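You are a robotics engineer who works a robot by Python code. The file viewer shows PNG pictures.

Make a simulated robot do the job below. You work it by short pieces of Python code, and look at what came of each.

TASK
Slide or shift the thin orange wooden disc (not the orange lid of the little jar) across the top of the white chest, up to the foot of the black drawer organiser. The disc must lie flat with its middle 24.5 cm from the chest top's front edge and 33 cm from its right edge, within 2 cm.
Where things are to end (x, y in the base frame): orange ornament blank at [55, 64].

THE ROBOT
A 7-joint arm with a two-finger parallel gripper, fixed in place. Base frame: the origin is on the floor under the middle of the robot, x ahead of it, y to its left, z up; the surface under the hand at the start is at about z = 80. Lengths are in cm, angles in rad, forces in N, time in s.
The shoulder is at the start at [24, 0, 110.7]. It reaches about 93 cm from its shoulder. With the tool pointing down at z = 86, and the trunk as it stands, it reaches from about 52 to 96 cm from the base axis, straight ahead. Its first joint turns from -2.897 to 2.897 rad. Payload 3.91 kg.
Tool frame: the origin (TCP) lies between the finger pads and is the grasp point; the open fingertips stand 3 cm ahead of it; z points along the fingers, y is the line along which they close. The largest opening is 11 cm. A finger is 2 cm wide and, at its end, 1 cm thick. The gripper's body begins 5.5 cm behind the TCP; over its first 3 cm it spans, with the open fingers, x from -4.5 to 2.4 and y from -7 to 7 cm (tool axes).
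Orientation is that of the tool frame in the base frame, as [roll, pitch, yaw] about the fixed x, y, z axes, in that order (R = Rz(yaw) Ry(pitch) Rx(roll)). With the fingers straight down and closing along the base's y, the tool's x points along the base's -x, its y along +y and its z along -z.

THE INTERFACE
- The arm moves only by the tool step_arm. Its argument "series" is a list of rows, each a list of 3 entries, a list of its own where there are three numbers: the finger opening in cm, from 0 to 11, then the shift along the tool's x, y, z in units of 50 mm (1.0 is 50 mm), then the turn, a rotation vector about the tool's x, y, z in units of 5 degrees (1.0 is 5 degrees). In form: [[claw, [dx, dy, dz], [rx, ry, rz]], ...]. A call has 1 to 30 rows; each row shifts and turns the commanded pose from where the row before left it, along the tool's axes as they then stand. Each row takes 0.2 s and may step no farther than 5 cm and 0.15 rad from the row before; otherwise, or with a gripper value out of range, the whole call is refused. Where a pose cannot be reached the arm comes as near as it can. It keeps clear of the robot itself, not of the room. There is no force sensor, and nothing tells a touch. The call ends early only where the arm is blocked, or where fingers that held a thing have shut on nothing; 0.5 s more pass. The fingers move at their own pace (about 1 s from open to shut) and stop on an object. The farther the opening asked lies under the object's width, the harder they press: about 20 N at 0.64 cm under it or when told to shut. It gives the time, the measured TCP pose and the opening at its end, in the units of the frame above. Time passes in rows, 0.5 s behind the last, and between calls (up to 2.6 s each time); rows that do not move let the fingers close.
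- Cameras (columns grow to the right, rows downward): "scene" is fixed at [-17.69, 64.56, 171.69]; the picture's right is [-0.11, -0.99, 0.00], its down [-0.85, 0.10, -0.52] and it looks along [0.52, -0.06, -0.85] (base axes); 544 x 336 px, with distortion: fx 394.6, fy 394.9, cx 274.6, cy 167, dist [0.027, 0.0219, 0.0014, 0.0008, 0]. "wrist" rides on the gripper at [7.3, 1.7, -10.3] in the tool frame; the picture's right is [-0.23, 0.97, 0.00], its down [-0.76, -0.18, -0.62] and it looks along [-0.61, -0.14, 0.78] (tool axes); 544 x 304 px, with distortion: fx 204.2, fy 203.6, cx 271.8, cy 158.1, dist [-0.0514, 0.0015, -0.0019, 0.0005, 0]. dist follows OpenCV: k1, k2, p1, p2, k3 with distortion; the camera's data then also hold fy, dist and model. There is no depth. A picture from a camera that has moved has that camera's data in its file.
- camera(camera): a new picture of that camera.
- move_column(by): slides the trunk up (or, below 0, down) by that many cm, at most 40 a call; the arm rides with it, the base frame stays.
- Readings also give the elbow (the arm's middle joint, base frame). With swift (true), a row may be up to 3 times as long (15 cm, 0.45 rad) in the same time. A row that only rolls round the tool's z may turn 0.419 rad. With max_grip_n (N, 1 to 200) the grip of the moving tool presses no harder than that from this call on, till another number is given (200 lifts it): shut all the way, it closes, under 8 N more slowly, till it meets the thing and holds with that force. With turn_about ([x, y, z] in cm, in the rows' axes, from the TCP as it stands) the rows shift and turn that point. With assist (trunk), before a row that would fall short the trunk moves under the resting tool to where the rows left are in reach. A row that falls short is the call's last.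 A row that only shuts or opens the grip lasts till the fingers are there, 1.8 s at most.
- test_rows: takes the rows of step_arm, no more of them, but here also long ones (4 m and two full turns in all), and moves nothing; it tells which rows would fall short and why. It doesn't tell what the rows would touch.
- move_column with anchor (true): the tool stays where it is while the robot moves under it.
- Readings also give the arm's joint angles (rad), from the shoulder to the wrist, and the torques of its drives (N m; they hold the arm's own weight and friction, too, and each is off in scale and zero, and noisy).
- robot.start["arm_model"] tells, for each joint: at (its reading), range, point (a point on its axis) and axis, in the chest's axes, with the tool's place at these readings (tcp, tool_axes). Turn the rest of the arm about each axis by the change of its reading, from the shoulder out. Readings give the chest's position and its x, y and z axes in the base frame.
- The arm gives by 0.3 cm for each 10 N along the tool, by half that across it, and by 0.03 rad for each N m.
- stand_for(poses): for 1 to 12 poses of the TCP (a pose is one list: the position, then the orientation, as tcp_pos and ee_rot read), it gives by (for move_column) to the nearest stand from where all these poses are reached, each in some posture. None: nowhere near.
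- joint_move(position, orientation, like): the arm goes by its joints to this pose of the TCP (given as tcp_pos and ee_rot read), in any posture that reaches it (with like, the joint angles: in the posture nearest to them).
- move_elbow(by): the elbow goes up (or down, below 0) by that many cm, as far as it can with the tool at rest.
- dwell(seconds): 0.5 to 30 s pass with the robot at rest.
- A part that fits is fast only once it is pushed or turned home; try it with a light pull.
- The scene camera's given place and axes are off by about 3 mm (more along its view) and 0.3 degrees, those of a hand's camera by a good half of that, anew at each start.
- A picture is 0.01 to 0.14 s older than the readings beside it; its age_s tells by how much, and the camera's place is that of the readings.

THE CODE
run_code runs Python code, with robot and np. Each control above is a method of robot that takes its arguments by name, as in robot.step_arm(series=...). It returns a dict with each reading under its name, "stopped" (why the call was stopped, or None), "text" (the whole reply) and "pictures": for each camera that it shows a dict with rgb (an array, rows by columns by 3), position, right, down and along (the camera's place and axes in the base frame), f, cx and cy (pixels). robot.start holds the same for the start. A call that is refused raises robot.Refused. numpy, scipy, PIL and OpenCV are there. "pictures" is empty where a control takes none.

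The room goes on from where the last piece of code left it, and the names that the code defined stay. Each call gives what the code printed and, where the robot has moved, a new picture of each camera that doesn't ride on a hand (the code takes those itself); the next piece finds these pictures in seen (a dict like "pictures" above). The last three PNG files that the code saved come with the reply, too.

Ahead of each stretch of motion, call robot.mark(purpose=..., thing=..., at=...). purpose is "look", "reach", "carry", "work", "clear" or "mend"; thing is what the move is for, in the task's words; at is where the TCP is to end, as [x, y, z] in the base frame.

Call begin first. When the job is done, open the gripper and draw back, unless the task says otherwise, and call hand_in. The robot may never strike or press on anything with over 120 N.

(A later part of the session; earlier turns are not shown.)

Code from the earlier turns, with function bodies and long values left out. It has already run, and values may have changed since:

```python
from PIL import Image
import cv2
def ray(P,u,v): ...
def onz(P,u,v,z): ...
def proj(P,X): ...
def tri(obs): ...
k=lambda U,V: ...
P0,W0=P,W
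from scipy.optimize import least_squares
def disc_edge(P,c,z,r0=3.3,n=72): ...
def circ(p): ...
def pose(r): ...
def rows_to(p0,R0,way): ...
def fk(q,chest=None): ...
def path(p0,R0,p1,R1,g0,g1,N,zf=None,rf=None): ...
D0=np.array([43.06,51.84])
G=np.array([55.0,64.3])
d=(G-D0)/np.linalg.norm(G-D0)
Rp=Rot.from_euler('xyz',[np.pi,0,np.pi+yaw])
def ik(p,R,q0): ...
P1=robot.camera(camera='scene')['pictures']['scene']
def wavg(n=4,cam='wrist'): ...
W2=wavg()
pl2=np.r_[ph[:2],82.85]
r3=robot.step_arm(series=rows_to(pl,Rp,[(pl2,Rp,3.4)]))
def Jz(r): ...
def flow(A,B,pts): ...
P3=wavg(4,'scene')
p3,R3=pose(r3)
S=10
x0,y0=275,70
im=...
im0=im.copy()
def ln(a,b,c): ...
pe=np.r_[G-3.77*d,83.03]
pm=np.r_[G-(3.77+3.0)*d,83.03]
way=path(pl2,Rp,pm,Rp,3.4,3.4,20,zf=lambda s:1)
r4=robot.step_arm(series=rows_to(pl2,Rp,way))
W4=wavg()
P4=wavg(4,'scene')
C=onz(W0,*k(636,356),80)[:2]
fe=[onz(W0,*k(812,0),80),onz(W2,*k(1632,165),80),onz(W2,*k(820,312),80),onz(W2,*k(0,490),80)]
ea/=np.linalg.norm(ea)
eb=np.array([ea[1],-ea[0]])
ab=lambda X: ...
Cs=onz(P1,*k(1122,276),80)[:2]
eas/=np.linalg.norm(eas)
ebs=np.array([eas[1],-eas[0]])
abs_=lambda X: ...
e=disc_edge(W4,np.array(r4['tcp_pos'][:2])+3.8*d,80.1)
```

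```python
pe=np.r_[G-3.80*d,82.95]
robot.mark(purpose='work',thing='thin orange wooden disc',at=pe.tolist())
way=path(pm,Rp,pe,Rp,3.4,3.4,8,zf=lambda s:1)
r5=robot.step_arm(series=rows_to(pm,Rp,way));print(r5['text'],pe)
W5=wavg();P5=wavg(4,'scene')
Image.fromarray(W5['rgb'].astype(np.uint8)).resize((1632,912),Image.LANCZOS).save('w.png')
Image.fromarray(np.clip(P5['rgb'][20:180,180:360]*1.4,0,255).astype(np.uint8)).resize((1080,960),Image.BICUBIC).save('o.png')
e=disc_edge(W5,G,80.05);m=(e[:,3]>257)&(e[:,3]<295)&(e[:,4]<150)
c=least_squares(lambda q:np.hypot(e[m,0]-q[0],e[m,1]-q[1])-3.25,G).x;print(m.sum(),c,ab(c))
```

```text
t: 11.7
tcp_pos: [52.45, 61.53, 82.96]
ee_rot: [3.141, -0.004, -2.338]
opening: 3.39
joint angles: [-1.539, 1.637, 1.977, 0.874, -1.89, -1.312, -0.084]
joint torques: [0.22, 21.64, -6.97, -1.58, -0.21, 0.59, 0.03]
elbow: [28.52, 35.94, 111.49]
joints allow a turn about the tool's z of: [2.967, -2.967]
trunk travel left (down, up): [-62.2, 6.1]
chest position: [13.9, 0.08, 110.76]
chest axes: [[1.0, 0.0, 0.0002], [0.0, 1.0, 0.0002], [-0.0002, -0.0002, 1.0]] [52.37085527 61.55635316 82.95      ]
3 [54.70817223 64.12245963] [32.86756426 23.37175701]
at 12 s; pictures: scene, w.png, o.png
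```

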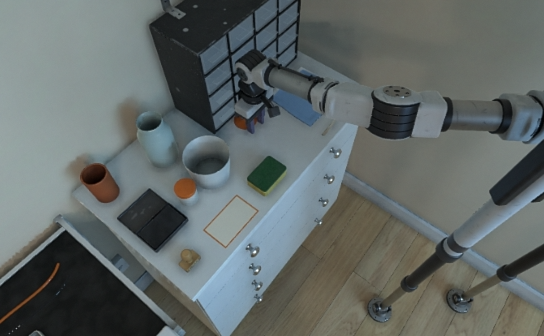

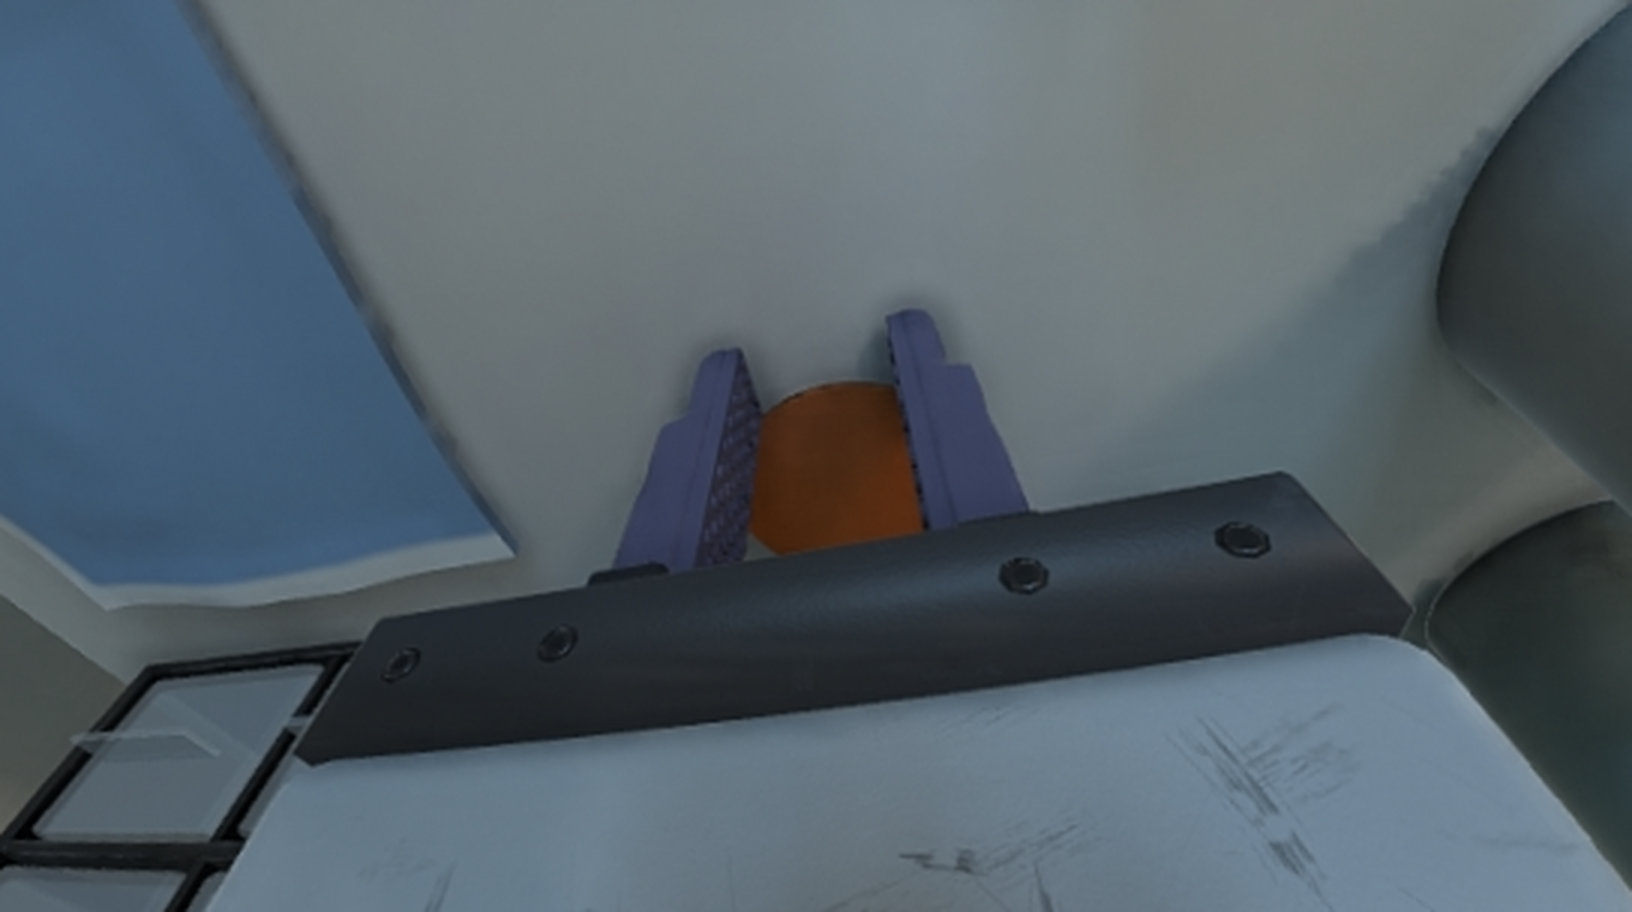

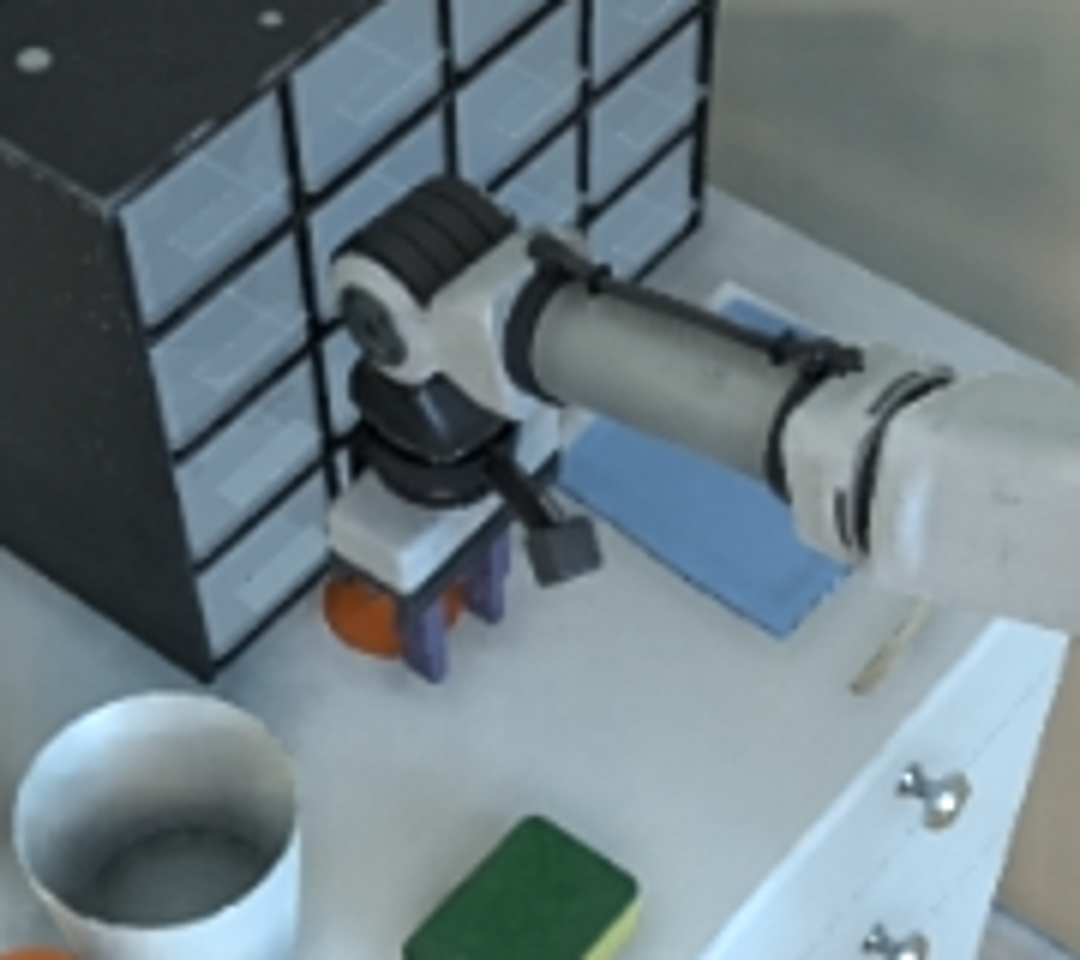

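```python
pc=np.r_[pe[:2]-9*d,94.0]
way=path(pe,Rp,pc,Rp,3.4,3.4,10,zf=lambda s:s**1.25)
way=[(p,R,g) for (p,R,_),g in zip(way,[3.4,3.4,3.4,4.5,6,7.5,9,10.3,11,11])]
rows=rows_to(pe,Rp,way)
t=robot.test_rows(series=rows)['text'];print(t)
if 'every row' in t:
    robot.mark(purpose='clear',thing='thin orange wooden disc',at=pc.tolist())
    r6=robot.step_arm(series=rows);print(r6['text'])
    W6=wavg();P6=wavg(4,'scene')
    Image.fromarray(W6['rgb'].astype(np.uint8)).resize((1632,912),Image.LANCZOS).save('w.png')
    Image.fromarray(P6['rgb'].astype(np.uint8)).resize((1632,1008),Image.LANCZOS).save('s.png')
    c=circ(disc_edge(P6,G+.3,80.15));print('scene',c,abs_(c[0]))
    c=circ(disc_edge(W6,G,80.15));print('wrist',c,ab(c[0]))
```

```text
every row is in reach
t: 14.1
tcp_pos: [46.24, 54.96, 94.0]
ee_rot: [-3.138, -0.002, -2.332]
opening: 10.99
joint angles: [-1.85, 1.909, 1.887, 1.405, -1.969, -1.335, -0.262]
joint torques: [0.26, 18.91, -9.4, -2.94, -0.24, -0.31, 0.07]
elbow: [17.72, 33.8, 121.77]
joints allow a turn about the tool's z of: [3.316, -0.698]
trunk travel left (down, up): [-62.2, 6.1]
chest position: [13.91, 0.01, 110.72]
chest axes: [[1.0, 0.0, 0.0001], [0.0, 1.0, 0.0], [-0.0001, 0.0, 1.0]]
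scene (array([55.32630855, 64.85046466,  3.31786922]), np.float64(0.023082558261962562), 72) [32.76692796 24.07441587]
wrist (array([54.9777739 , 64.13365397,  3.37197457]), np.float64(0.022041130198100185), 72) [32.68471416 23.57019143]
at 14 s; pictures: scene, w.png, s.png
```

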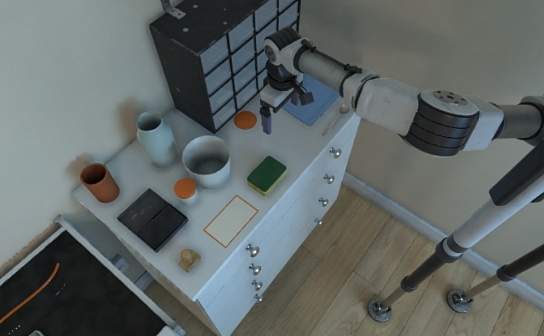

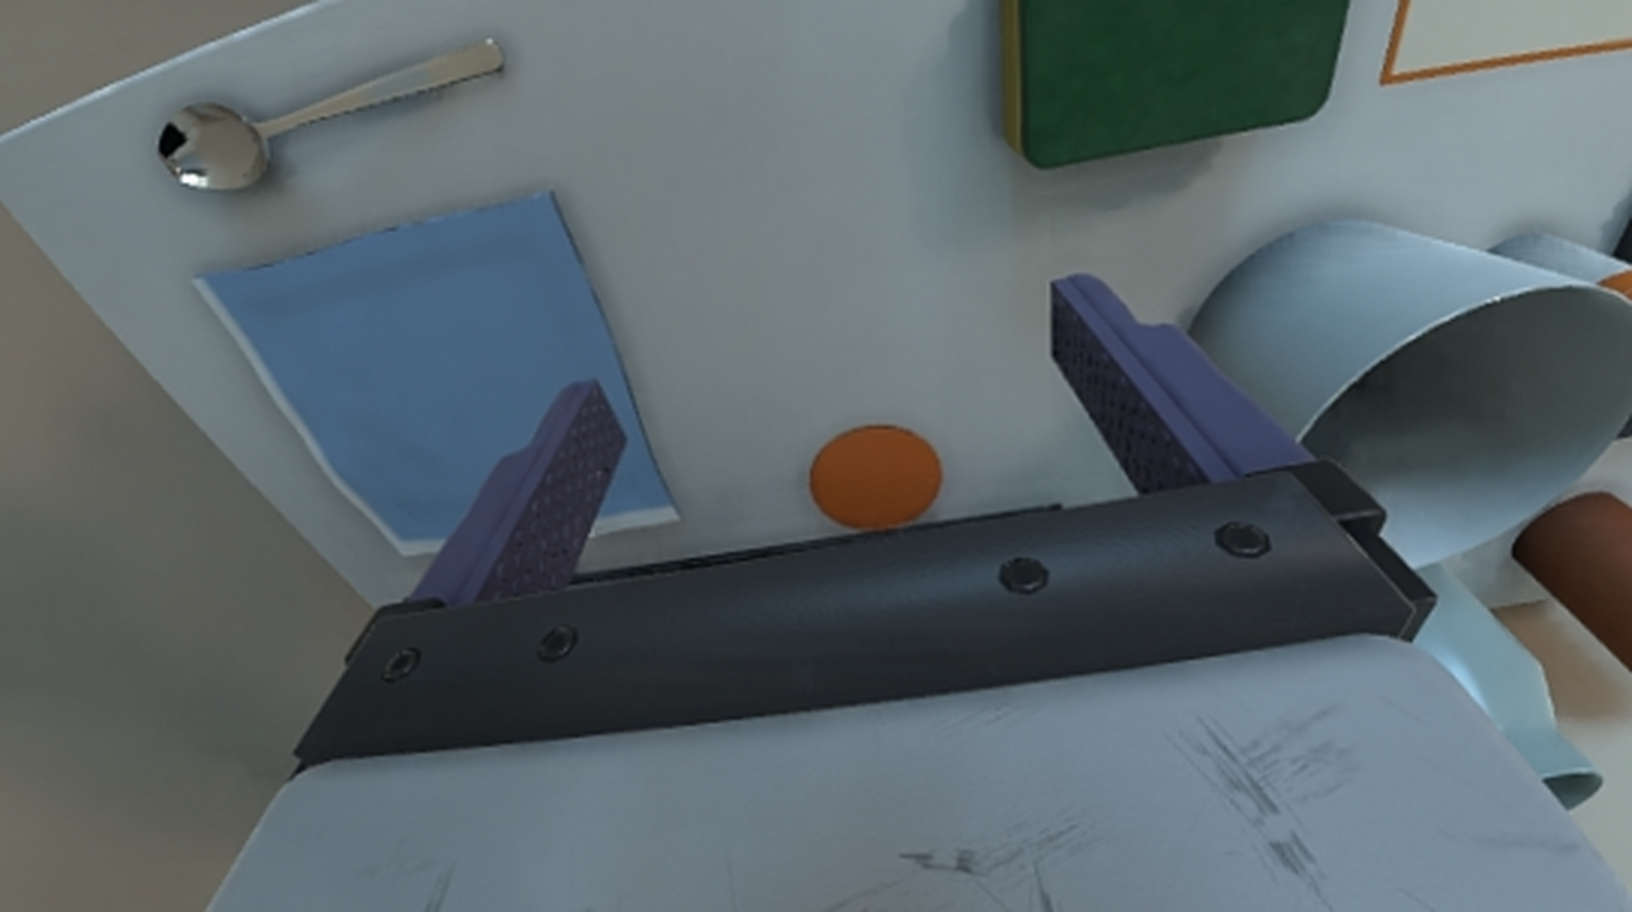

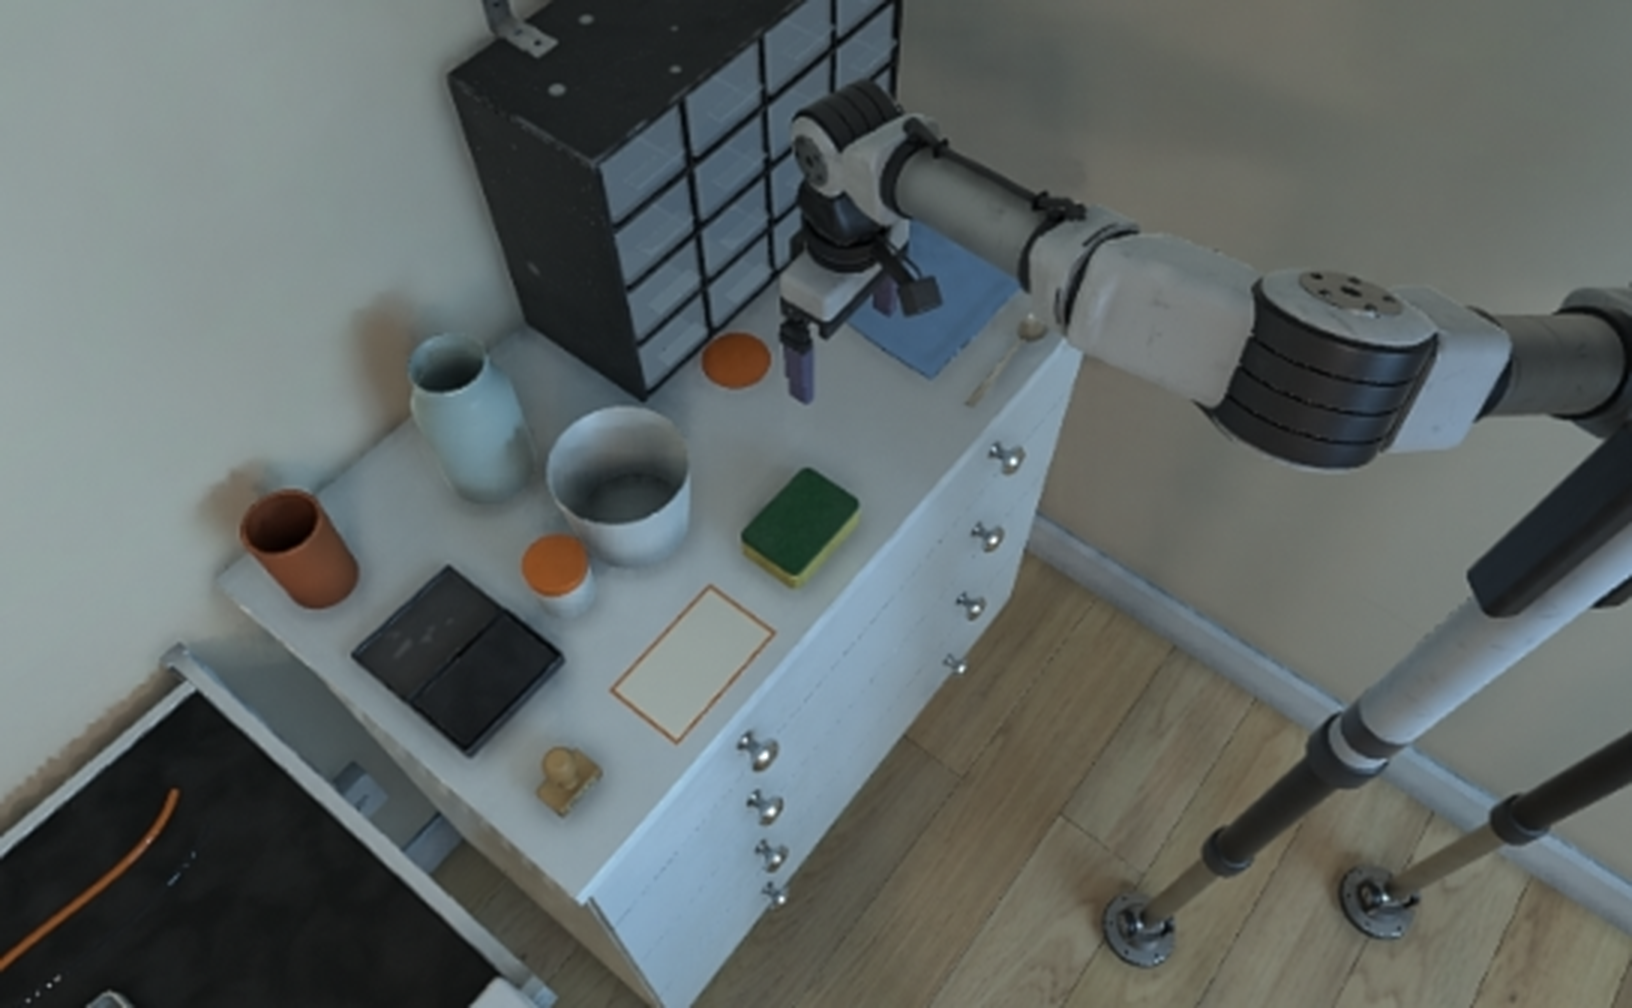

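Request:
hand_in()

```text
Handed in.
```

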